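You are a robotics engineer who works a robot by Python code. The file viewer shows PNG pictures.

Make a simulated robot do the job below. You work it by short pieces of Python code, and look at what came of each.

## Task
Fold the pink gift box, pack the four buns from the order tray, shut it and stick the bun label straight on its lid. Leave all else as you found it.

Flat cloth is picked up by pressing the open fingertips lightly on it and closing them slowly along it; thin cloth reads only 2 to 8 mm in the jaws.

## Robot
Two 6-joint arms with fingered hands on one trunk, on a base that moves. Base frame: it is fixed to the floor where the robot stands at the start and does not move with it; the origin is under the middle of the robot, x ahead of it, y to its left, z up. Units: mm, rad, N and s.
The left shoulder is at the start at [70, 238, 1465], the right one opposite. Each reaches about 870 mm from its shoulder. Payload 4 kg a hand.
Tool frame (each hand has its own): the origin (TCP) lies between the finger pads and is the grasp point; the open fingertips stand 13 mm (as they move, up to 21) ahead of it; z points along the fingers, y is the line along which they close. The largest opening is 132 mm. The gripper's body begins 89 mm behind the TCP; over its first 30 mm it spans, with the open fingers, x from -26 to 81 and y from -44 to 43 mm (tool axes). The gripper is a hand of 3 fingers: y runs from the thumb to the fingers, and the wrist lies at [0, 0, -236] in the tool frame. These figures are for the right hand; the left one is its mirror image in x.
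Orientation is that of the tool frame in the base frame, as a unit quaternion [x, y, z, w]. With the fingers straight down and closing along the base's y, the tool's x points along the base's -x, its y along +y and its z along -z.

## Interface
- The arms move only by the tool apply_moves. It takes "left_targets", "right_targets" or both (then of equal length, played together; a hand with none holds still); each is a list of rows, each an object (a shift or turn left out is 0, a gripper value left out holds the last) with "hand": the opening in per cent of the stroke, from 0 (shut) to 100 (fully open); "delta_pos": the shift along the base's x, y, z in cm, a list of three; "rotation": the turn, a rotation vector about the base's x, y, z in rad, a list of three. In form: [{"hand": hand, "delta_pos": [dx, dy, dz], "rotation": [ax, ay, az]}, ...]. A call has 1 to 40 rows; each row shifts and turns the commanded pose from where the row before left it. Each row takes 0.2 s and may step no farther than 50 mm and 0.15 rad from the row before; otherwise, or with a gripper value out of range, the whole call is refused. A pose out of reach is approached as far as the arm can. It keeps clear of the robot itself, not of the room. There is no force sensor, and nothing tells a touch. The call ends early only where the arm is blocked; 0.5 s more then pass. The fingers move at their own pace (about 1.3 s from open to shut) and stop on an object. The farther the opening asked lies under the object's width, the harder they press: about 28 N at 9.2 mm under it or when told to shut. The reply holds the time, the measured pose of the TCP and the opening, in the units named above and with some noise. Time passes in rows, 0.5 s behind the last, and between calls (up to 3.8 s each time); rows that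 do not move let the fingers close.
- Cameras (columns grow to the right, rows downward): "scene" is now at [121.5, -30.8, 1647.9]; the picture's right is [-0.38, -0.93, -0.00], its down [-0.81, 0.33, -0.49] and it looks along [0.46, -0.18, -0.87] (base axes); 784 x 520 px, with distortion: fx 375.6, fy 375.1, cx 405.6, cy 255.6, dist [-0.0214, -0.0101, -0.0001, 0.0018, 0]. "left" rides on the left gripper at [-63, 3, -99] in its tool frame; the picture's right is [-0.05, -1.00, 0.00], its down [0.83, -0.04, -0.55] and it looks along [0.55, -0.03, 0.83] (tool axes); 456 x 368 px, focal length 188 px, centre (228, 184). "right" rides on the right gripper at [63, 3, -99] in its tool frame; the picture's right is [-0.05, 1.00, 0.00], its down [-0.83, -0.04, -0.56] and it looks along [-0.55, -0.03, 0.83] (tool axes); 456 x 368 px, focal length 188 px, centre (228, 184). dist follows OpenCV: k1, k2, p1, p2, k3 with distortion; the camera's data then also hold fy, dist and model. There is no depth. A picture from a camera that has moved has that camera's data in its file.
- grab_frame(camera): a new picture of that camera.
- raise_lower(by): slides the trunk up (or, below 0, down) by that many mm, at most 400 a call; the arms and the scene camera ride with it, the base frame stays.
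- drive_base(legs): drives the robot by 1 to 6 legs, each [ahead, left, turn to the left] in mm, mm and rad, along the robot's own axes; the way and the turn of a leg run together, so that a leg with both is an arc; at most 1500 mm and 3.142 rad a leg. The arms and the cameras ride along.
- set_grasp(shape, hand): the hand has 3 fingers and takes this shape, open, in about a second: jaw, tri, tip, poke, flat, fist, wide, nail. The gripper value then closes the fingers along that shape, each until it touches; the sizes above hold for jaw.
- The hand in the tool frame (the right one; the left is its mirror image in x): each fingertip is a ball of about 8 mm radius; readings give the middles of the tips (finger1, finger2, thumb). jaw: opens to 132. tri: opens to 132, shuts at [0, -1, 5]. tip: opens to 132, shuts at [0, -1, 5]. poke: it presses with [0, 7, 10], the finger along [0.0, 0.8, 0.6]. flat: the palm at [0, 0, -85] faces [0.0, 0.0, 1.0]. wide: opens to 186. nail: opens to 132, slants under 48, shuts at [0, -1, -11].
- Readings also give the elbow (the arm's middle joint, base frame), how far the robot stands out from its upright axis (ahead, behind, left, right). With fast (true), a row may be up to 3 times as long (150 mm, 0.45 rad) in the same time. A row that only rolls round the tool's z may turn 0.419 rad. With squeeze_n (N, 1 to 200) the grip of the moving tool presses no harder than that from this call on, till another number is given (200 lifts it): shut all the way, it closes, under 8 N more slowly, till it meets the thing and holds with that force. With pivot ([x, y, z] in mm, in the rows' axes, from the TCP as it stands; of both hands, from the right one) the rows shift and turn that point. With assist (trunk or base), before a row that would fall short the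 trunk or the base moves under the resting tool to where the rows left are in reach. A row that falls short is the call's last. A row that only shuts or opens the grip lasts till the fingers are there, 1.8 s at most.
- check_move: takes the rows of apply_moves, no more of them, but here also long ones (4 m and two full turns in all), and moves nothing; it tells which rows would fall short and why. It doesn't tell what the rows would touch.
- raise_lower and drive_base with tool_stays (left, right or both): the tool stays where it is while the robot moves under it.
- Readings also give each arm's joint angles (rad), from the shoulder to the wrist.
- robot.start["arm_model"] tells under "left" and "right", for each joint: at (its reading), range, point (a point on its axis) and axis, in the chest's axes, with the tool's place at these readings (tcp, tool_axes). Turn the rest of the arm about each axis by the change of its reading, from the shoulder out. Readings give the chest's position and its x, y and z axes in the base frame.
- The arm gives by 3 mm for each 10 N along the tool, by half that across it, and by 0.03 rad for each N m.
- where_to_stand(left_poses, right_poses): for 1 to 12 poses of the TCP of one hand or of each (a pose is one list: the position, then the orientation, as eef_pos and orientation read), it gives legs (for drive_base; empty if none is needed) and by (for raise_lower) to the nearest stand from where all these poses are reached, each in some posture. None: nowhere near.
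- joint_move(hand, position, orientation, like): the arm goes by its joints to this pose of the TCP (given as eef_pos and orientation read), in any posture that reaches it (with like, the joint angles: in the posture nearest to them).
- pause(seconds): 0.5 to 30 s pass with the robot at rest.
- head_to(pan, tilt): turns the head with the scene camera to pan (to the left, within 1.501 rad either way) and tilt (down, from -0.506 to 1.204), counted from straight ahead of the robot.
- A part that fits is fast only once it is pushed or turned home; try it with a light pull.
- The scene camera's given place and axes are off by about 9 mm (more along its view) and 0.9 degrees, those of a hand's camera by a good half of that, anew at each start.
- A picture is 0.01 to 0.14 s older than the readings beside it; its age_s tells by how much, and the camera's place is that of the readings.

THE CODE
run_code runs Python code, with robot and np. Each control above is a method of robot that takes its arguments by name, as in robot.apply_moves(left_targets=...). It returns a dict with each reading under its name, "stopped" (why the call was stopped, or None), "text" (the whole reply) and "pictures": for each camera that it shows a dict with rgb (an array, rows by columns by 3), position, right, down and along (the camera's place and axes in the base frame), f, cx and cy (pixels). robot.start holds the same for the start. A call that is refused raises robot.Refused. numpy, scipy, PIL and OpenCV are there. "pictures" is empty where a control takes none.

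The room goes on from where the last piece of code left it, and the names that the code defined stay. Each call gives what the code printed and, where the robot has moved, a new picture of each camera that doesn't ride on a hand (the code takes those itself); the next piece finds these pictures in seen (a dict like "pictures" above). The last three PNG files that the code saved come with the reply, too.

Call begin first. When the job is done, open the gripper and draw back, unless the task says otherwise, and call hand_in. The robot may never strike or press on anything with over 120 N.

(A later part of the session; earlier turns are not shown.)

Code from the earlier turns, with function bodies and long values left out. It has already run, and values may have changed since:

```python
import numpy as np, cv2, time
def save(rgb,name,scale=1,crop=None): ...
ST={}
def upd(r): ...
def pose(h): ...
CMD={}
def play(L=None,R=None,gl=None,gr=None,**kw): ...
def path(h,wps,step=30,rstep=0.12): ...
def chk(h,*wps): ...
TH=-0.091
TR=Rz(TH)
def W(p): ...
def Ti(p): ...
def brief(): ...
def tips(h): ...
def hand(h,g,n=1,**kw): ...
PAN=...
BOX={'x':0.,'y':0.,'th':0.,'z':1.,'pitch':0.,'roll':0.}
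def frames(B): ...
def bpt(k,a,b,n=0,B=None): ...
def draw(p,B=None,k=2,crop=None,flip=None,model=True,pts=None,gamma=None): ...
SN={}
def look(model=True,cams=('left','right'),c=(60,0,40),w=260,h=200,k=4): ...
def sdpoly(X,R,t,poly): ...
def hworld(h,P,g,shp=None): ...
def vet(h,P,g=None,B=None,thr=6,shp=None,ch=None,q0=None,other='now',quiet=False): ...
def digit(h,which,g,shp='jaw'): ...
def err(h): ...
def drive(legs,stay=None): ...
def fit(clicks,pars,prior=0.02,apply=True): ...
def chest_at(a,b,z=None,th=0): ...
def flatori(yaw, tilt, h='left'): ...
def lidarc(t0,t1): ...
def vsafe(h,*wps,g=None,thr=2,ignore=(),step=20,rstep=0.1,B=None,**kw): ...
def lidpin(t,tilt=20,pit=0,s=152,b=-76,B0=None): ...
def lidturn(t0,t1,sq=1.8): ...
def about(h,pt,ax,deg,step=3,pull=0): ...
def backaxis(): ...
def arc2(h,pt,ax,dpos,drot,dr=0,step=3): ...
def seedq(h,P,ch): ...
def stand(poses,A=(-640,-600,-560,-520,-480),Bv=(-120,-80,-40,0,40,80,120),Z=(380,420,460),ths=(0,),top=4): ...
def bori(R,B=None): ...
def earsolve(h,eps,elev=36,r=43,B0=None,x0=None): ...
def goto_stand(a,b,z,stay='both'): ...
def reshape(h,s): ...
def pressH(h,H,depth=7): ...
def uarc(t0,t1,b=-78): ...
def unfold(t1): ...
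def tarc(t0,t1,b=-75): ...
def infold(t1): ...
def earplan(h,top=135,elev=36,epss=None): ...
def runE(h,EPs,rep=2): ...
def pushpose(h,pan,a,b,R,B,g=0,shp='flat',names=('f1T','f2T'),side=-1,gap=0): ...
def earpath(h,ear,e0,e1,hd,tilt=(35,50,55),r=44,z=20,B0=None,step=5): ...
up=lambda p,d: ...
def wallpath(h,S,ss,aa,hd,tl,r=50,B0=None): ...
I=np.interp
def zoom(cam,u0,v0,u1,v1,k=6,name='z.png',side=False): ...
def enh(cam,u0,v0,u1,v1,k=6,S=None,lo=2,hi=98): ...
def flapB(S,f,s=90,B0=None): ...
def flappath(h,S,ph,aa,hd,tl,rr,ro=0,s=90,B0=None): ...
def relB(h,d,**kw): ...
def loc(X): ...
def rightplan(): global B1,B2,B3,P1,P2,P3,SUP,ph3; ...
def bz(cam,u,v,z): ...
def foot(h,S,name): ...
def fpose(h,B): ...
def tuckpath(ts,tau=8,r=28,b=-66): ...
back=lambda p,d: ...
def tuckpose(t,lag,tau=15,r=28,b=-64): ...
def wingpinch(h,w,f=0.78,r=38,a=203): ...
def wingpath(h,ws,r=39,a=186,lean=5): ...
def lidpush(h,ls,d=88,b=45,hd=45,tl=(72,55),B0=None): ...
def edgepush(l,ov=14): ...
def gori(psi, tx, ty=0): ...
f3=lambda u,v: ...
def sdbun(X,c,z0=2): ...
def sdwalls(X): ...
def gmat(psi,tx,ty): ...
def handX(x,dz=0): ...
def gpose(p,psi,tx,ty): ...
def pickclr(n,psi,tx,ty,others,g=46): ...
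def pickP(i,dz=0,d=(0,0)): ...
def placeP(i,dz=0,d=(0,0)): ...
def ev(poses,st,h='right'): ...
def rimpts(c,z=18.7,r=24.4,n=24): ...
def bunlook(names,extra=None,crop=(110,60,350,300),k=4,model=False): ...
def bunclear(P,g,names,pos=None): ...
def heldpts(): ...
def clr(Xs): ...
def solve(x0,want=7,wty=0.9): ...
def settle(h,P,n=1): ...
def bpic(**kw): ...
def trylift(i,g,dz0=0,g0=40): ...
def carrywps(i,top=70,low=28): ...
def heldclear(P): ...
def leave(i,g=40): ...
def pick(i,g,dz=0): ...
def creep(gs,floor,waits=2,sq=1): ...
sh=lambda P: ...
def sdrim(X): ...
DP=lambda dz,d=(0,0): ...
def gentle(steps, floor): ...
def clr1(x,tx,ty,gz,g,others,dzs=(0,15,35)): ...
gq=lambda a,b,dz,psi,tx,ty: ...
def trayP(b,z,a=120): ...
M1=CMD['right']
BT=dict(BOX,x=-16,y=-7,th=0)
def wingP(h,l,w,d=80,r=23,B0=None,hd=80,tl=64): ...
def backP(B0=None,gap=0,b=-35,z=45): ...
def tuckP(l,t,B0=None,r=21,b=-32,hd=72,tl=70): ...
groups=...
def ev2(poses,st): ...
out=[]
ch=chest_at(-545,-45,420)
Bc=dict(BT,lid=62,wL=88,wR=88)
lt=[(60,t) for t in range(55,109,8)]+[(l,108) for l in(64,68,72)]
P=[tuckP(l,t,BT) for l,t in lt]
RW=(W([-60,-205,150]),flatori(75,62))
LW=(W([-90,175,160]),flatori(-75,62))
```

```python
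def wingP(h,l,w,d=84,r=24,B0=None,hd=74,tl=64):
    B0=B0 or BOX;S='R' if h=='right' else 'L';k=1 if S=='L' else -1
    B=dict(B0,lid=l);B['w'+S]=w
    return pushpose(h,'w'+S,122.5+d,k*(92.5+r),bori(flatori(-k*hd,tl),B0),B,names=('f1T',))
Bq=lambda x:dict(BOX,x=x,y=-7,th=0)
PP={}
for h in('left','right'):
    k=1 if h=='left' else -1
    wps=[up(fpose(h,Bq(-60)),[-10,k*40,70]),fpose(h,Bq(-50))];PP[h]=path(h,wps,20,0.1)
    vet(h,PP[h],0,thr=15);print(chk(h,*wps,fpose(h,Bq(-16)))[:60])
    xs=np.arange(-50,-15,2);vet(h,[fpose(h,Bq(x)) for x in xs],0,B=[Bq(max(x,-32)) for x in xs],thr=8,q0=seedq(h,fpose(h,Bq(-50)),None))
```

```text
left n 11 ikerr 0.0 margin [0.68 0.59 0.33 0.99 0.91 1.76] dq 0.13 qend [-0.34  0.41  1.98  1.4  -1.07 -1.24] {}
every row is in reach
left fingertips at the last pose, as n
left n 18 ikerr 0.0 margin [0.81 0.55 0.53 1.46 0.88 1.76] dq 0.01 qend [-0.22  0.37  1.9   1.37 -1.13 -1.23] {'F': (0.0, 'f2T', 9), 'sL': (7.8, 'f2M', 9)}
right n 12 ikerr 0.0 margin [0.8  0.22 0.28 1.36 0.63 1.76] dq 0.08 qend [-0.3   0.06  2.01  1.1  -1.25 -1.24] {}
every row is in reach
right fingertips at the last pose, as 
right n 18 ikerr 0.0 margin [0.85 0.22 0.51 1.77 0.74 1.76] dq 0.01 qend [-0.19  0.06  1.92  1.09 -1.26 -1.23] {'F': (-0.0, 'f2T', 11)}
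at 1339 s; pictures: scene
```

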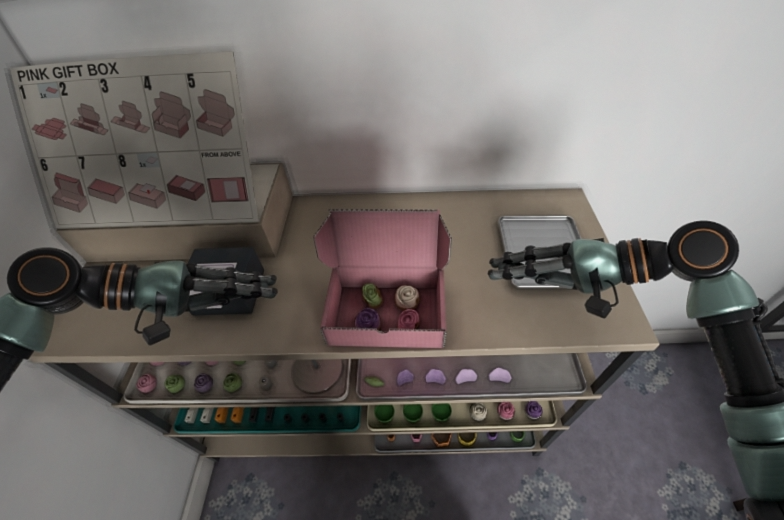

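```python
play(L=PP['left'],R=PP['right'])
xs=np.arange(-48,-15,2)
play(L=[fpose('left',Bq(x)) for x in xs],R=[fpose('right',Bq(x)) for x in xs]);hand('left',None,1)
print(err('left').round(1),err('right').round(1))
play(L=[fpose('left',Bq(x)) for x in(-20,-28,-38)],R=[fpose('right',Bq(x)) for x in(-20,-28,-38)])
BOX.update(x=-16,y=-7,th=0)
for h in('left','right'):
    k=1 if h=='left' else -1;W0=wingP(h,-12,45)
    wps=[up(CMD[h],[-5,k*65,25]),up(W0,[-40,k*35,0]),up(W0,[0,k*15,0])];PP[h]=path(h,wps,20,0.1)
    m,e,w,q=vet(h,PP[h],0,thr=20);assert all(v[0]>6 for v in w.values()) and chk(h,*wps).startswith('every')
play(L=PP['left'],R=PP['right']);hand('left',None,1)
brief();look()
```

```text
[-0.9 -3.1  0.8] [-0.6 -0.7  0.1]
left n 17 ikerr 0.0 margin [0.79 0.63 0.55 1.14 0.48 1.71] dq 0.09 qend [ 0.51  0.39  1.31  1.43 -1.53 -1.25] {}
right n 17 ikerr 0.0 margin [0.87 0.3  0.49 1.49 0.49 1.79] dq 0.09 qend [ 0.51  0.21  1.37  1.26 -1.51 -1.19] {}
l [ 62.9 148.8 128.2] z [ 0.25 -0.86 -0.44] y [ 0.12 -0.42  0.9 ] w 0.0 err [-0.7 -2.8 -0.3] 0.005 j [ 0.49  0.4   1.34  1.44 -1.52 -1.23]
r [  64.  -166.9  128.7] z [ 0.25  0.87 -0.44] y [0.12 0.42 0.9 ] w 0.0 err [ 0.4 -2.1 -0.5] 0.003 j [ 0.5   0.21  1.4   1.27 -1.52 -1.18]
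at 1353 s; pictures: scene, s.png, h.png
```

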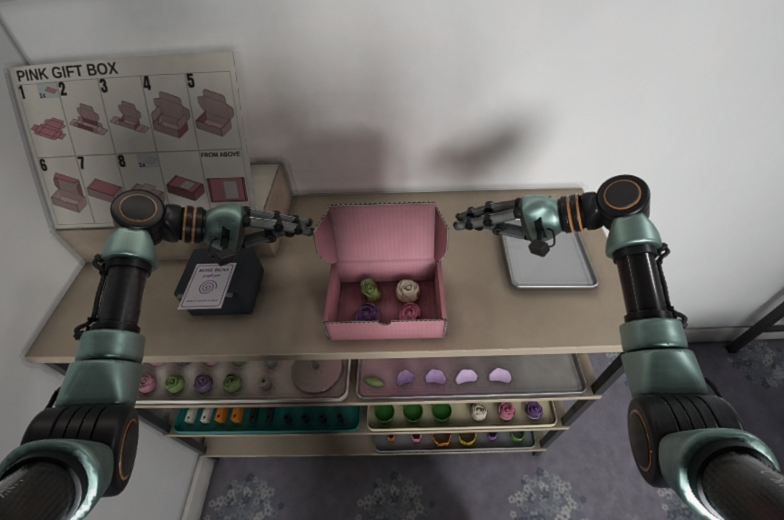

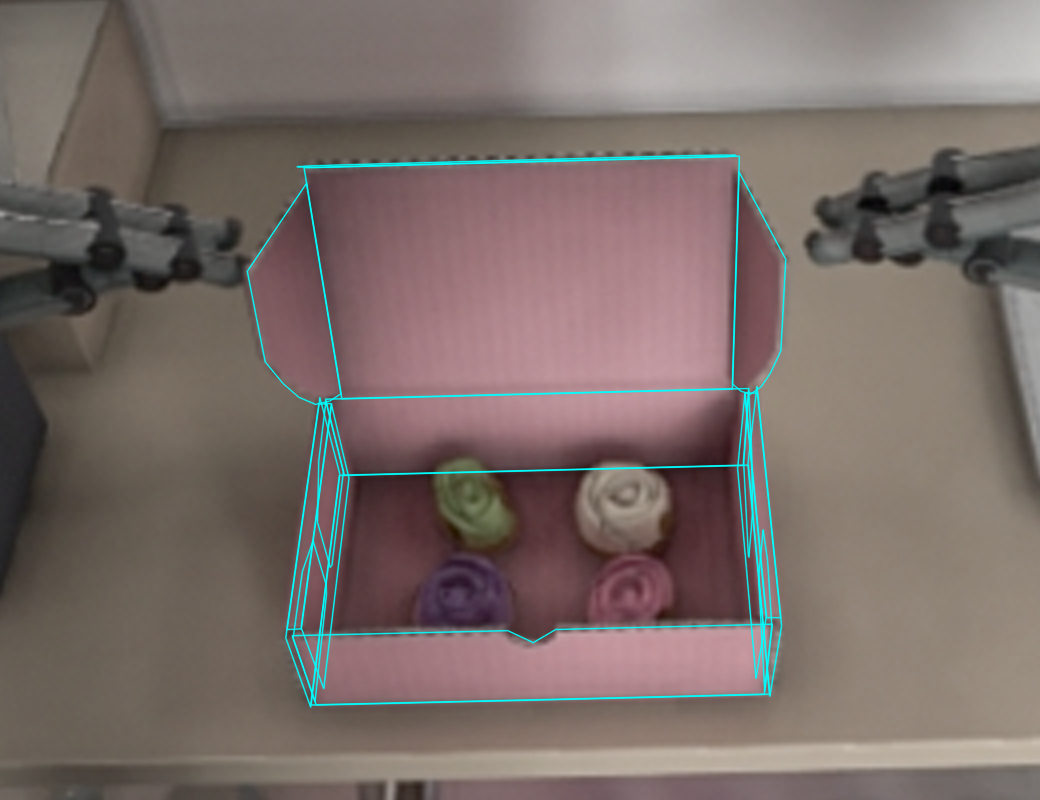

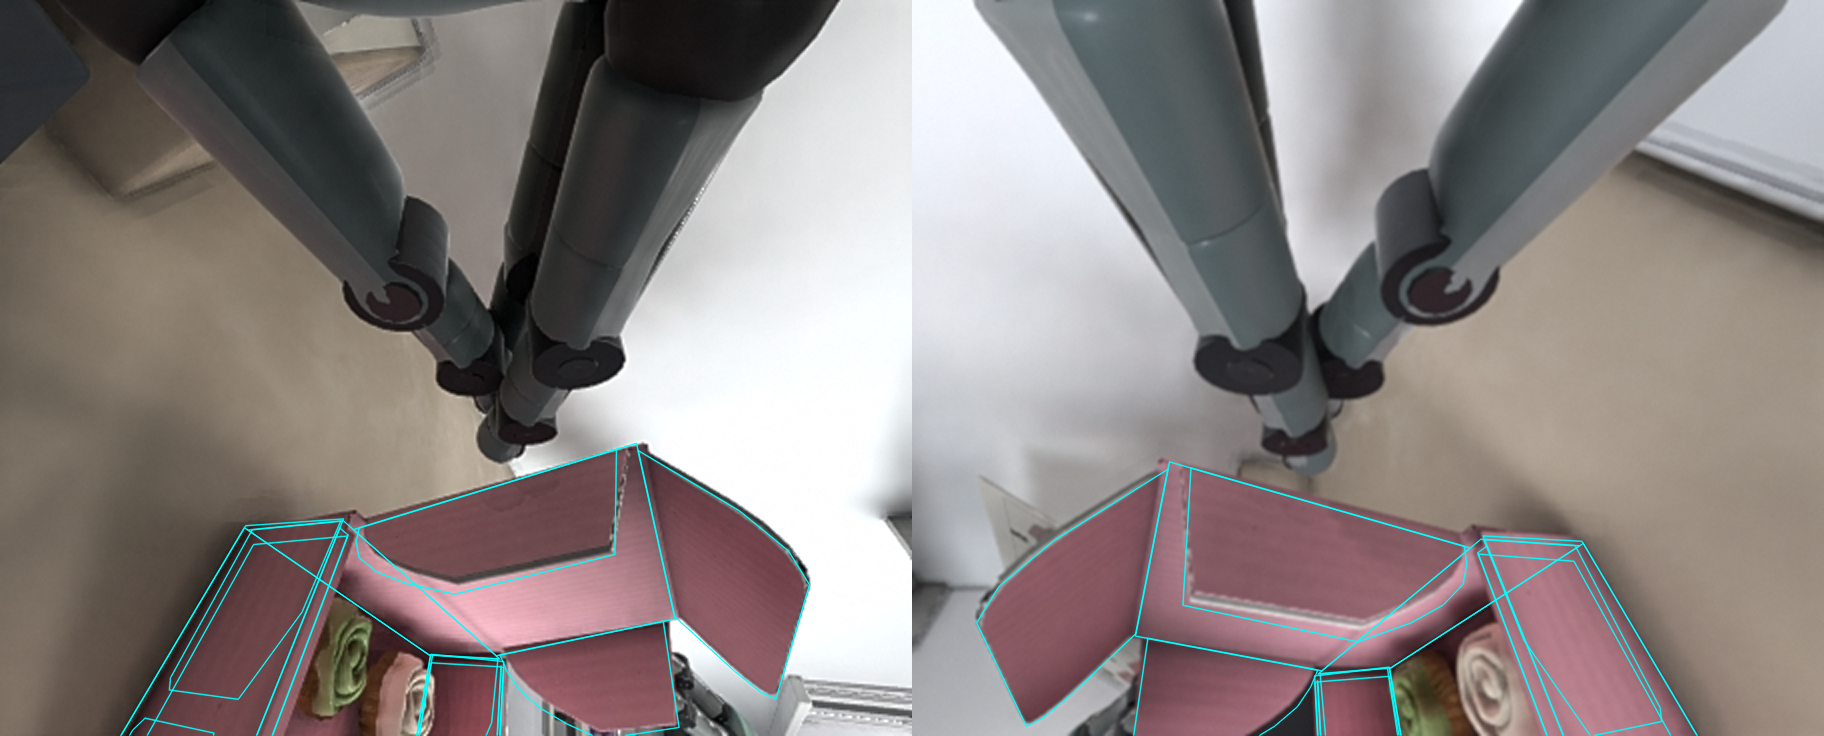

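```python
BOX.update(x=-14.5,y=-7.5)
OFF={h:-(pose(h)[0]-CMD[h][0])*0.8 for h in('left','right')}
so=lambda h,P:(P[0]+OFF[h],P[1])
def f1err(h,P):
    # measured f1 tip against where the plan puts it (T frame)
    return tips(h)[0]-Ti(P[0]+P[1].apply(digit(h,'f1',0,'flat')))
for h in('left','right'): PP[h]=path(h,[so(h,wingP(h,-12,55))],8,0.1)
play(L=PP['left'],R=PP['right'])
for h in('left','right'):
    e=f1err(h,wingP(h,-12,55));print(h,e.round(1));OFF[h]-=TR.apply(e)*0.8
ws=np.arange(60,97,4)
play(L=[so('left',wingP('left',-12,w)) for w in ws],R=[so('right',wingP('right',-12,w)) for w in ws]);hand('left',None,1)
for h in('left','right'): print(h,f1err(h,wingP(h,-12,96)).round(1),loc(tips(h)).round(1))
BOX.update(wL=96,wR=96)
look()
```

```text
left [-1.8  2.6 -1.4]
right [ 0.8 -1.4 -1.4]
left [-0.4  1.4 -2.2] [[ 60.8 100.8 144.5]
 [ 84.5 107.3 144.5]
 [ 69.8 115.6 150.1]]
right [0.7 0.5 1.6] [[  61.9  -98.   148.9]
 [  83.9 -105.2  148.3]
 [  70.2 -113.4  152.7]]
at 1357 s; pictures: scene, s.png, h.png
```

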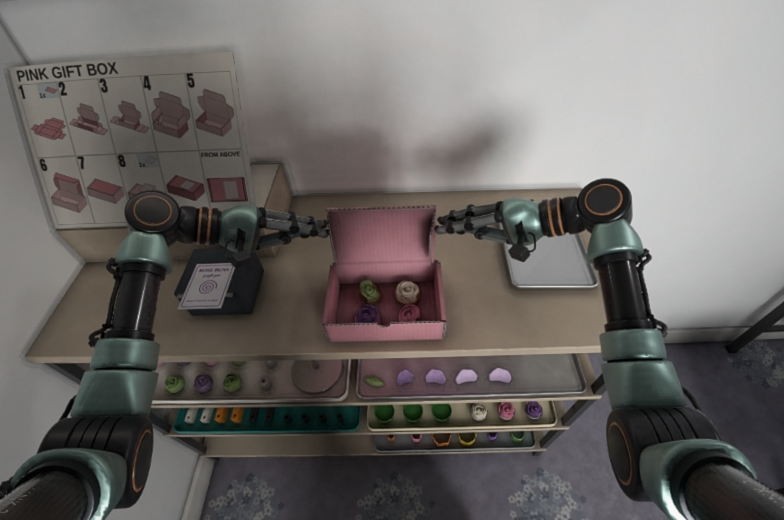

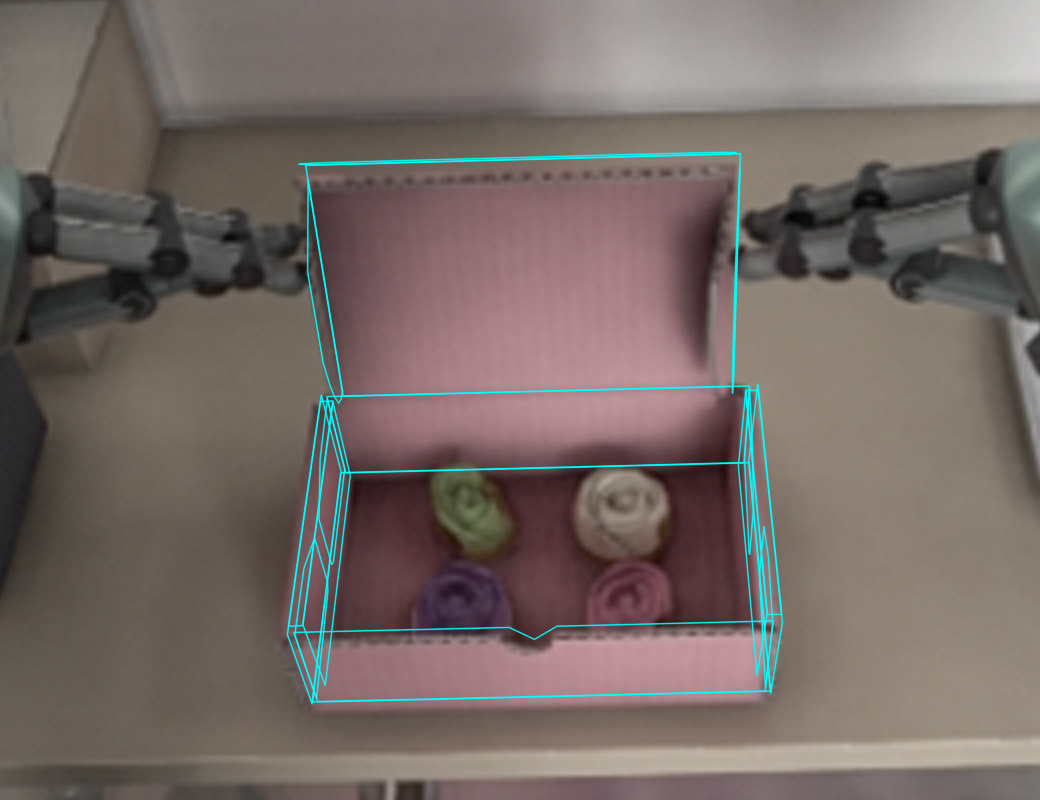

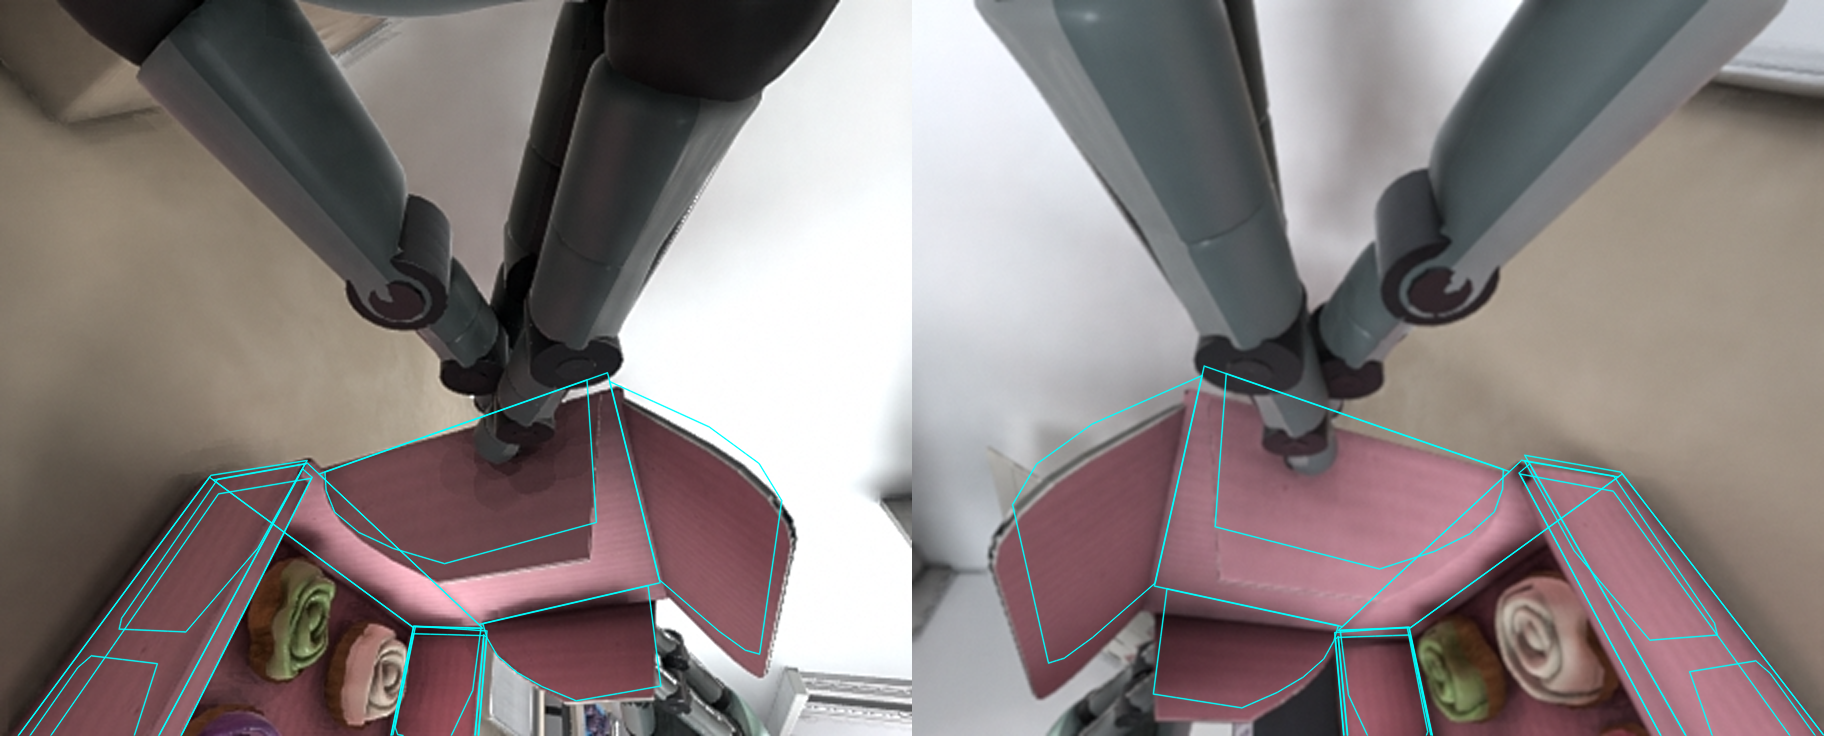

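```python
fit([('scene','wR',224,-142,712,283),('scene','F',-123,100.3,292,642),('scene','F',-123,-100.3,770,630),('scene','base',-64,102.7,315,711),('scene','base',-64,-102.7,765,702),
('left','lid',246.5,92.5,620,391),('left','wL',224,142,591,558),('left','lid',246.5,-92.5,667,598),('left','wR',224,-142,655,700),('left','wL',178,142,440,581),
('right','lid',246.5,-92.5,1189,391),('right','wR',224,-142,1219,579),('right','lid',246.5,92.5,1145,612),('right','wL',224,142,1156,720)],['x','y','th','lid','wL','wR'])
def onpan(pan,X):
    R,t=frames(BOX)[pan];return ((np.atleast_2d(X)-t)@R).round(1)
print(onpan('wL',tips('left')[:2])-[122.5,92.5,0],onpan('wR',tips('right')[:2])-[122.5,-92.5,0])
save(draw(SN['scene'],k=4,crop=SN['crop']),'s.png');save(np.hstack([draw(SN[c],k=2) for c in('left','right')]),'h.png')
```

```text
{'x': -14.9, 'y': -6.1, 'th': 0.0, 'lid': -6.4, 'wL': 96.6, 'wR': 106.6} res [0.6 2.3 2.2 2.7 2.7 1.3 1.1 1.7 0.6 6.  0.9 1.9 2.2 1.2]
[[ 83.8  15.3  -8.3]
 [ 87.1  -8.8 -12.1]] [[ 87.7 -13.  -11.5]
 [ 90.3  10.1 -12.1]]
at 1357 s; pictures: s.png, h.png
```

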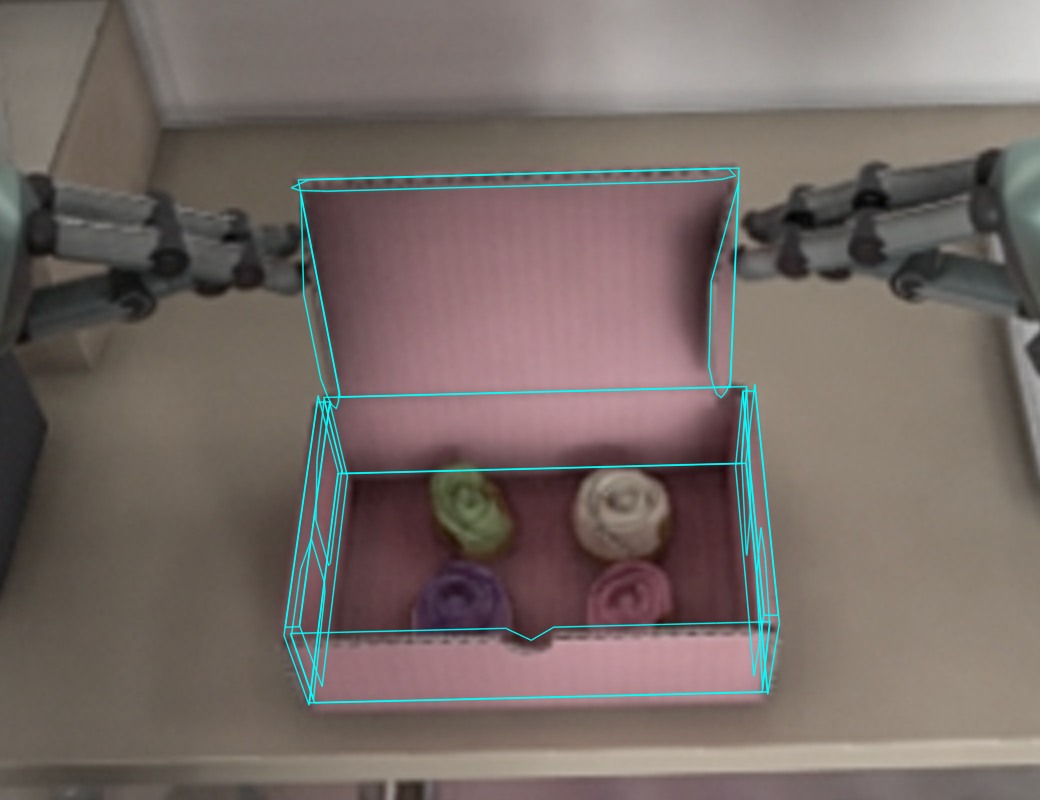

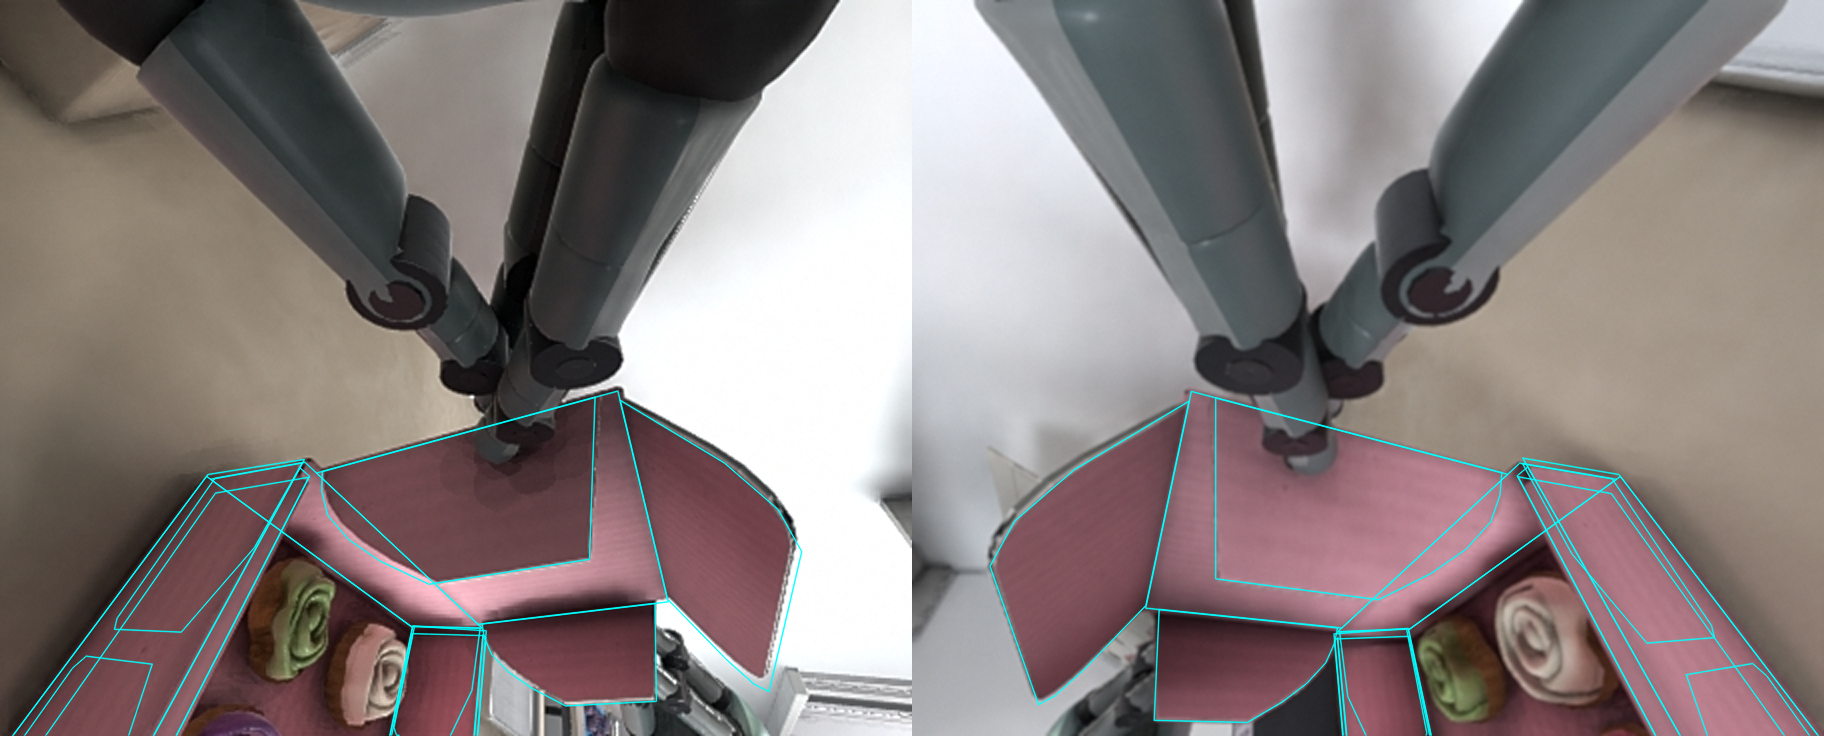

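```python
HG=bpt('B',122.5,0);print(HG.round(1))
C0={h:CMD[h] for h in('left','right')};F1={h:tips(h)[0] for h in C0};L0=BOX['lid']
def arcP(h,l,dr=0,db=0):
    v=F1[h]-HG;r=np.hypot(v[0],v[2]);ph=np.arctan2(v[2],-v[0])-np.radians(l-L0)
    n=np.array([-(r+dr)*np.cos(ph),v[1]+db,(r+dr)*np.sin(ph)])
    return up(C0[h],n-v)
DR=lambda l:I(l,[L0,L0+25,62],[0,-3.5,-5]);DB={'left':lambda l:0,'right':lambda l:I(l,[L0,L0+10],[0,-1.2])}
def carrylid(l0,l1,st=2.5):
    ls=np.linspace(l0,l1,int(abs(l1-l0)/st)+1)[1:]
    play(L=[arcP('left',l,DR(l),DB['left'](l)) for l in ls],R=[arcP('right',l,DR(l),DB['right'](l)) for l in ls]);hand('left',None,1)
    BOX['lid']=l1
    print(l1,err('left').round(1),err('right').round(1),loc(tips('left'))[0].round(1),loc(tips('right'))[0].round(1))
carrylid(L0,10);carrylid(10,24)
look()
```

```text
[50.7 -5.9 59.5]
10 [-2.5 -1.1  0.2] [-1.3 -1.7 -1.1] [ 37.   98.6 137.6] [  34.8 -100.2  140.8]
24 [-0.1 -3.5  0.4] [ 1.2 -1.9 -1.3] [ 22.2  96.3 127.7] [  18.8 -100.5  130.2]
at 1361 s; pictures: scene, s.png, h.png
```

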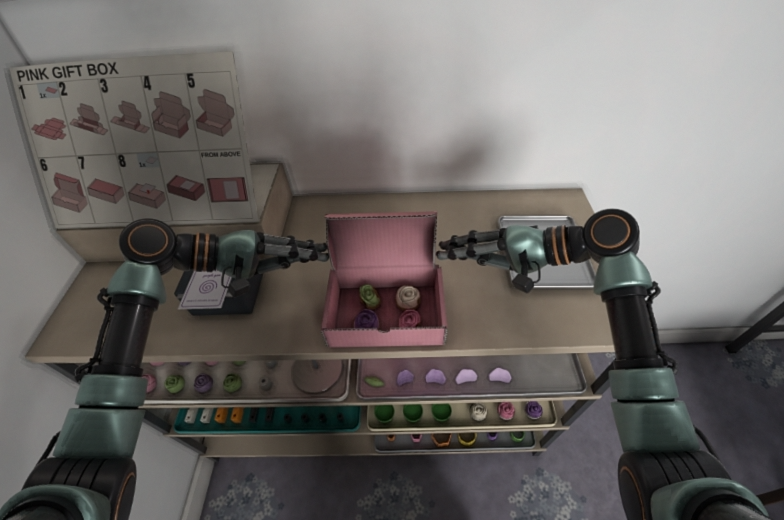

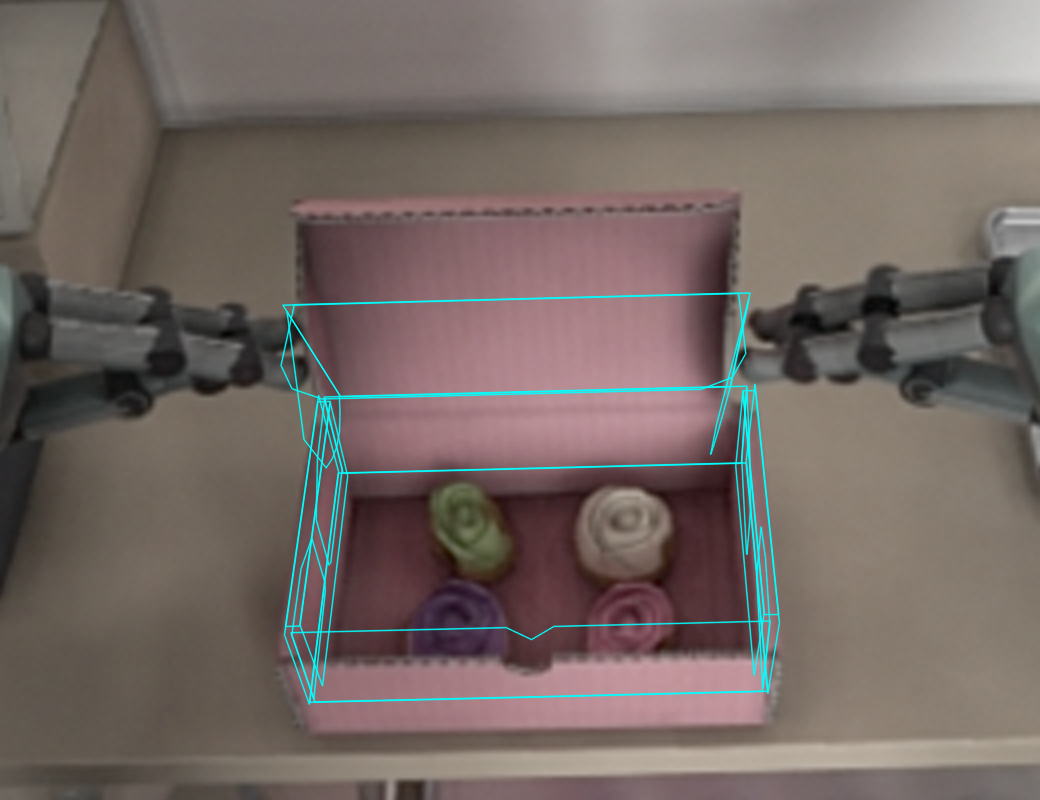

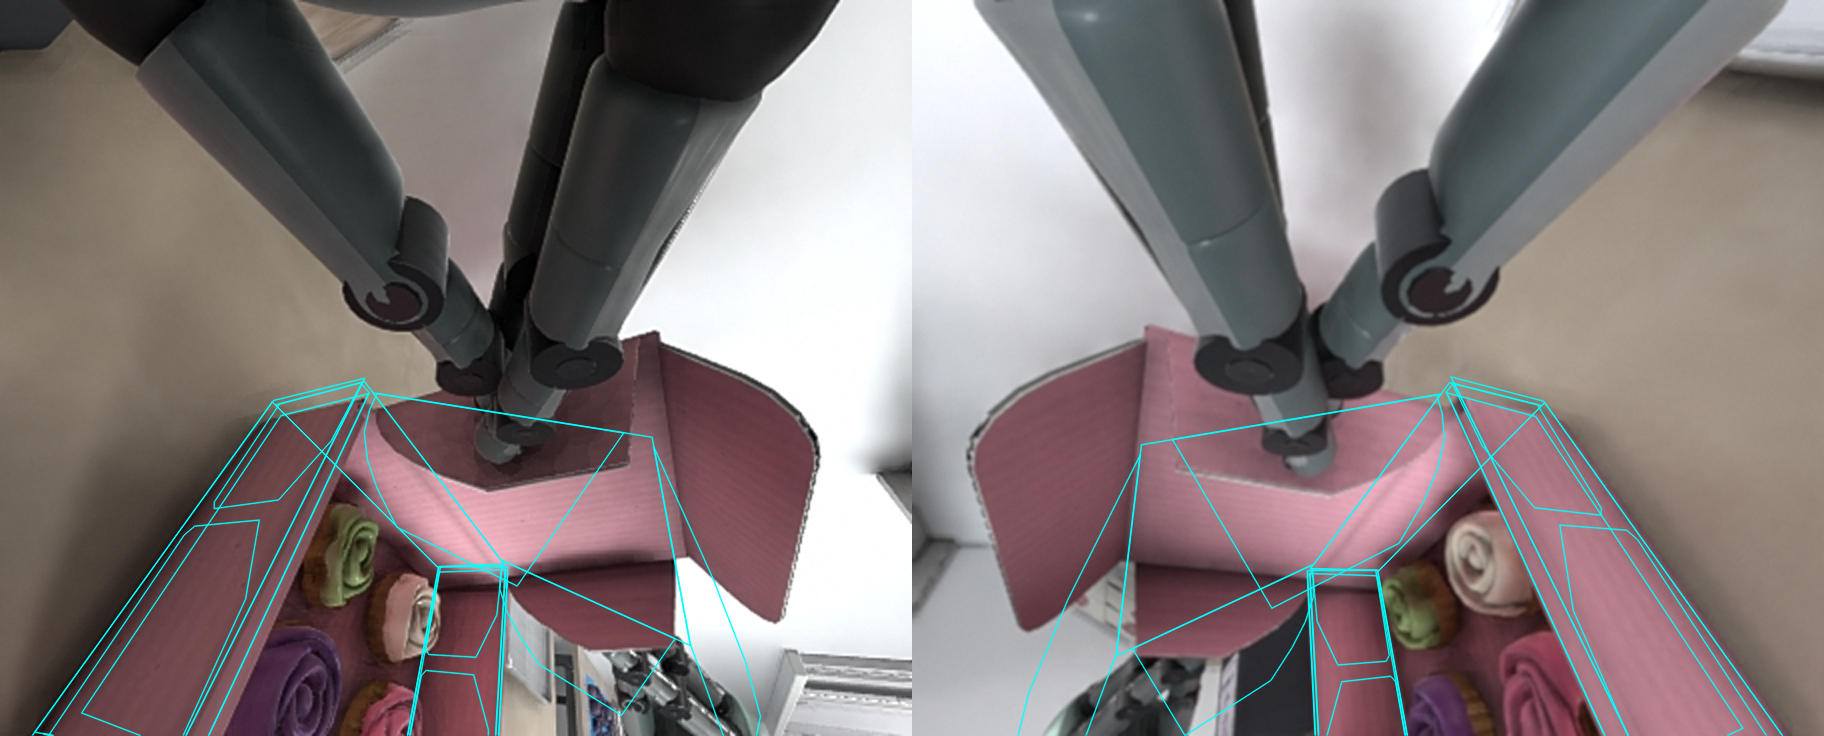

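```python
for h,k in(('left',1),('right',-1)): PP[h]=path(h,[up(CMD[h],[0,k*16,0]),up(CMD[h],[0,k*45,5])],4,0.1)[:4]+path(h,[up(CMD[h],[0,k*45,5])],15,0.1)[1:]
play(L=PP['left'],R=PP['right']);hand('left',None,2)
BOX.update(x=-27,y=-6.5,lid=-4,wL=72,wR=79)
look()
```

```text
at 1363 s; pictures: scene, s.png, h.png
```

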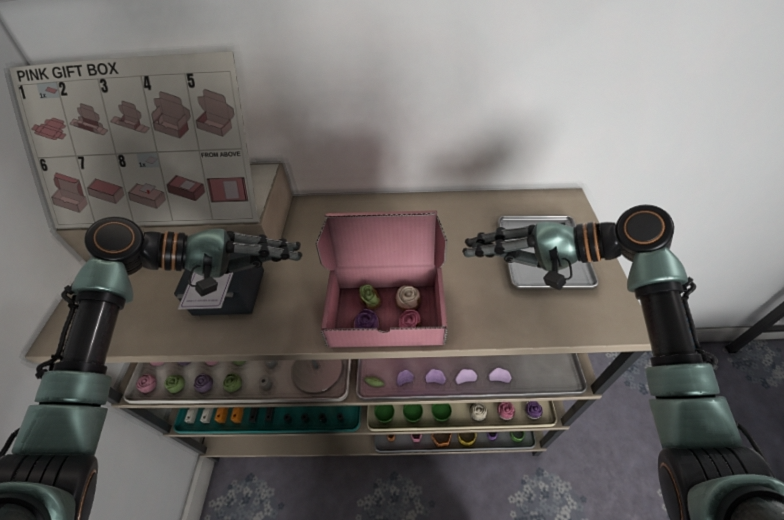

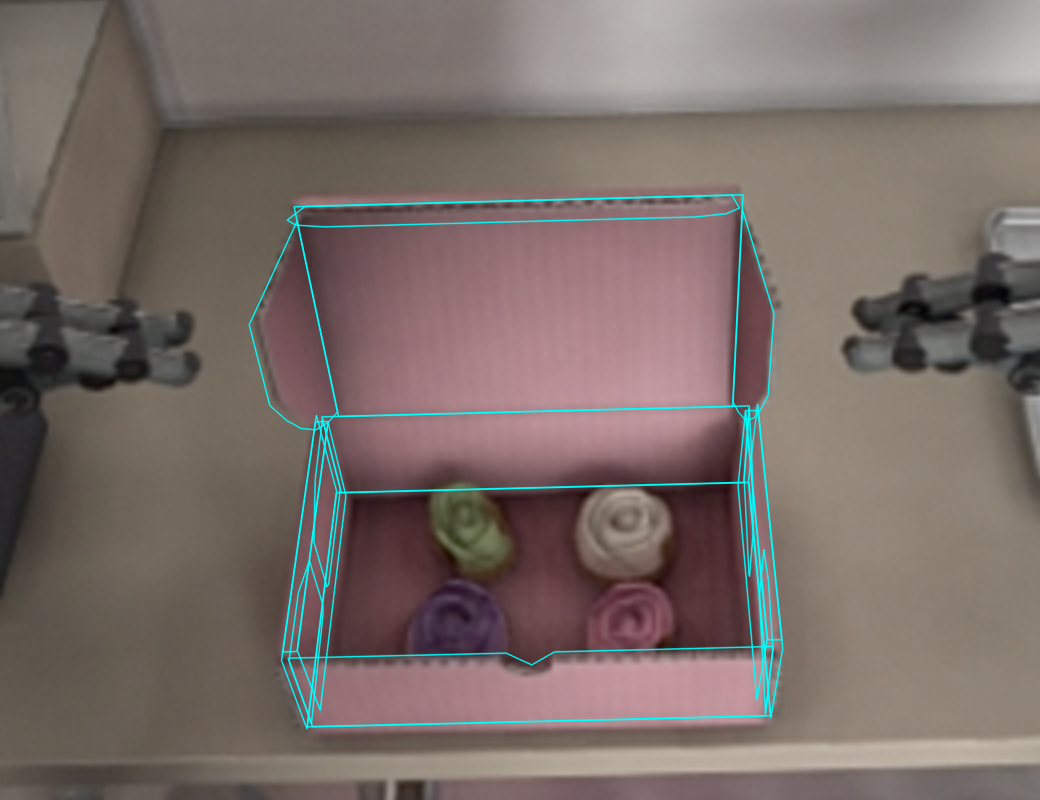

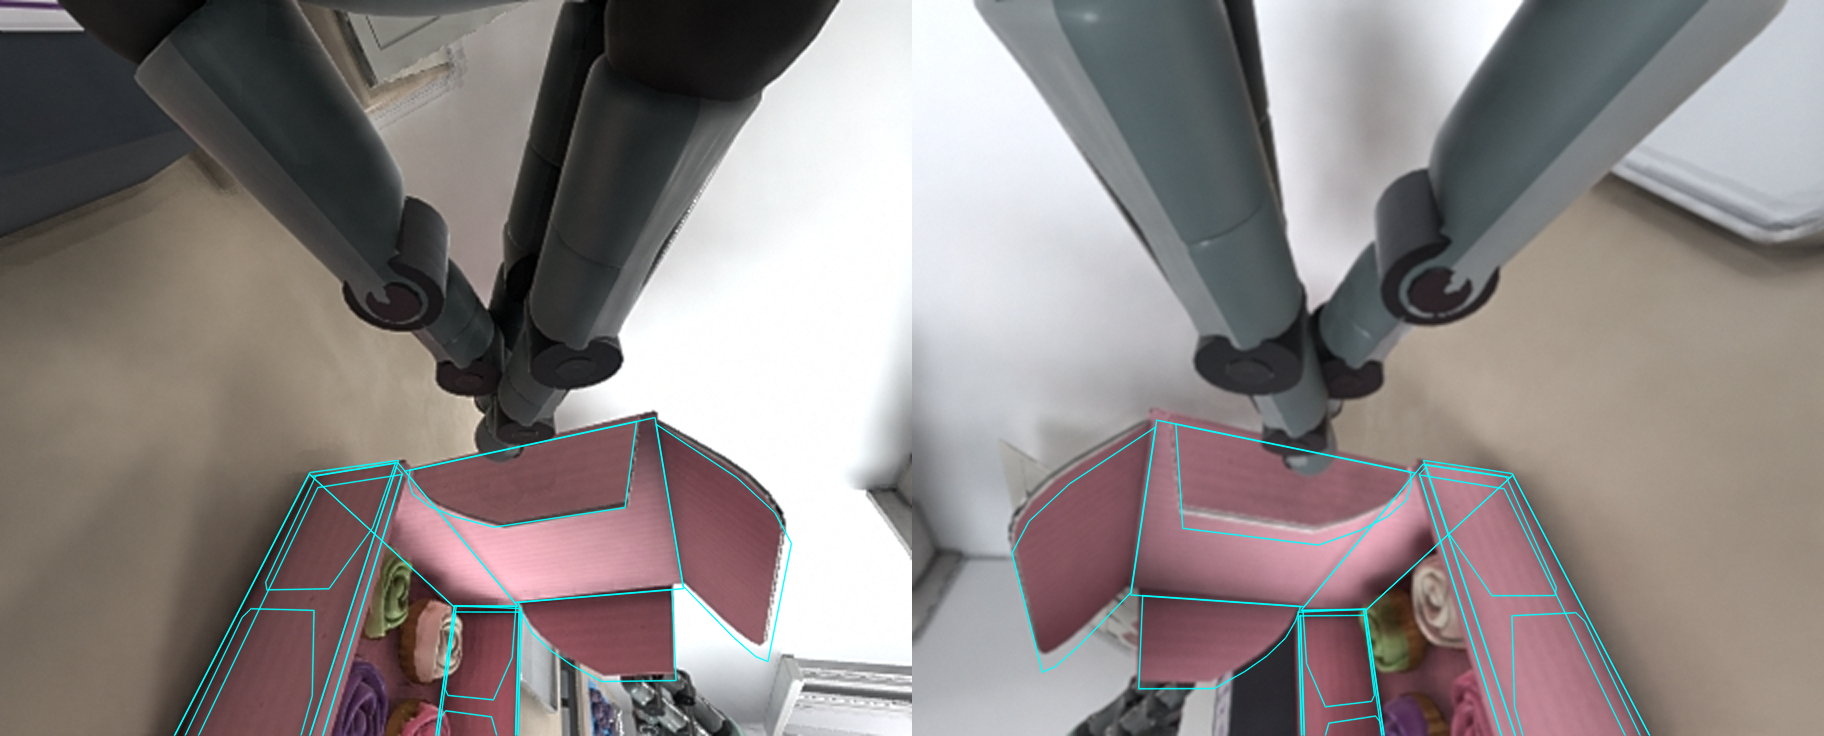

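```python
fit([('scene','wR',224,-142,777,303),('scene','wL',224,142,259,320),('scene','F',-123,100.3,287,662),('scene','F',-123,-100.3,775,654),('scene','base',-64,102.7,308,733),('scene','base',-64,-102.7,767,725),
('left','lid',246.5,92.5,655,413),('left','wL',224,142,625,506),('left','lid',246.5,-92.5,683,585),('left','wR',224,-142,673,674),('left','wL',178,142,502,524),('left','tuck',298.5,-77,763,645),('left','base',64,102.7,312,472),
('right','lid',246.5,-92.5,1153,411),('right','wR',224,-142,1182,513),('right','wR',178,-142,1315,531),('right','lid',246.5,92.5,1131,593),('right','wL',224,142,1141,686),('right','tuck',298.5,77,1043,653),('right','base',64,-102.7,1507,472)],['x','y','th','lid','wL','wR','tuck'])
save(draw(SN['scene'],k=4,crop=SN['crop']),'s.png');save(np.hstack([draw(SN[c],k=2) for c in('left','right')]),'h.png')
def wingP(h,l,w,d=84,r=36,B0=None,hd=58,tl=64):
    B0=B0 or BOX;S='R' if h=='right' else 'L';k=1 if S=='L' else -1
    B=dict(B0,lid=l);B['w'+S]=w
    return pushpose(h,'w'+S,122.5+d,k*(92.5+r),bori(flatori(-k*hd,tl),B0),B,names=('f1T',))
ws=np.arange(56,119,4)
for h in('left','right'):
    P=[wingP(h,BOX['lid'],w) for w in ws];vet(h,P,0,B=[dict(BOX,wL=max(w,75),wR=max(w,75)) for w in ws],thr=14,q0=seedq(h,P[0],None))
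    X,r,N=hworld(h,P[-1],0,'flat');F=frames(dict(BOX,wL=116,wR=116));pan='wL' if h=='left' else 'wR';d=sdpoly(X,*F[pan],PAN[pan][3])-r;print(sorted(zip(d.round(1),N))[:5])
```

```text
{'x': -25.7, 'y': -7.1, 'th': 0.2, 'lid': -5.0, 'wL': 74.8, 'wR': 76.9, 'tuck': 54.8} res [0.6 0.7 1.8 2.9 2.2 3.5 1.4 0.9 1.4 1.1 2.4 1.6 1.  3.  0.7 1.8 1.9 2.  1.1 2.2]
left n 16 ikerr 0.0 margin [1.29 0.56 0.64 1.51 0.78 2.1 ] dq 0.01 qend [ 0.15  0.38  1.87  1.24 -1.22 -0.84] {'wL': (0.0, 'f1T', 5), 'lid': (7.9, 'f2T', 15)}
[(np.float64(0.0), 'f1T'), (np.float64(2.6), 'f2T'), (np.float64(5.1), 'f1D'), (np.float64(7.7), 'f2D'), (np.float64(10.7), 'f1D')]
right n 16 ikerr 0.0 margin [1.33 0.21 0.63 1.78 0.66 2.13] dq 0.01 qend [ 0.18  0.06  1.89  0.96 -1.35 -0.86] {'wR': (0.0, 'f1T', 5), 'lid': (7.8, 'f2T', 15)}
[(np.float64(0.0), 'f1T'), (np.float64(2.6), 'f2T'), (np.float64(5.1), 'f1D'), (np.float64(7.7), 'f2D'), (np.float64(10.7), 'f1D')]
at 1363 s; pictures: s.png, h.png
```

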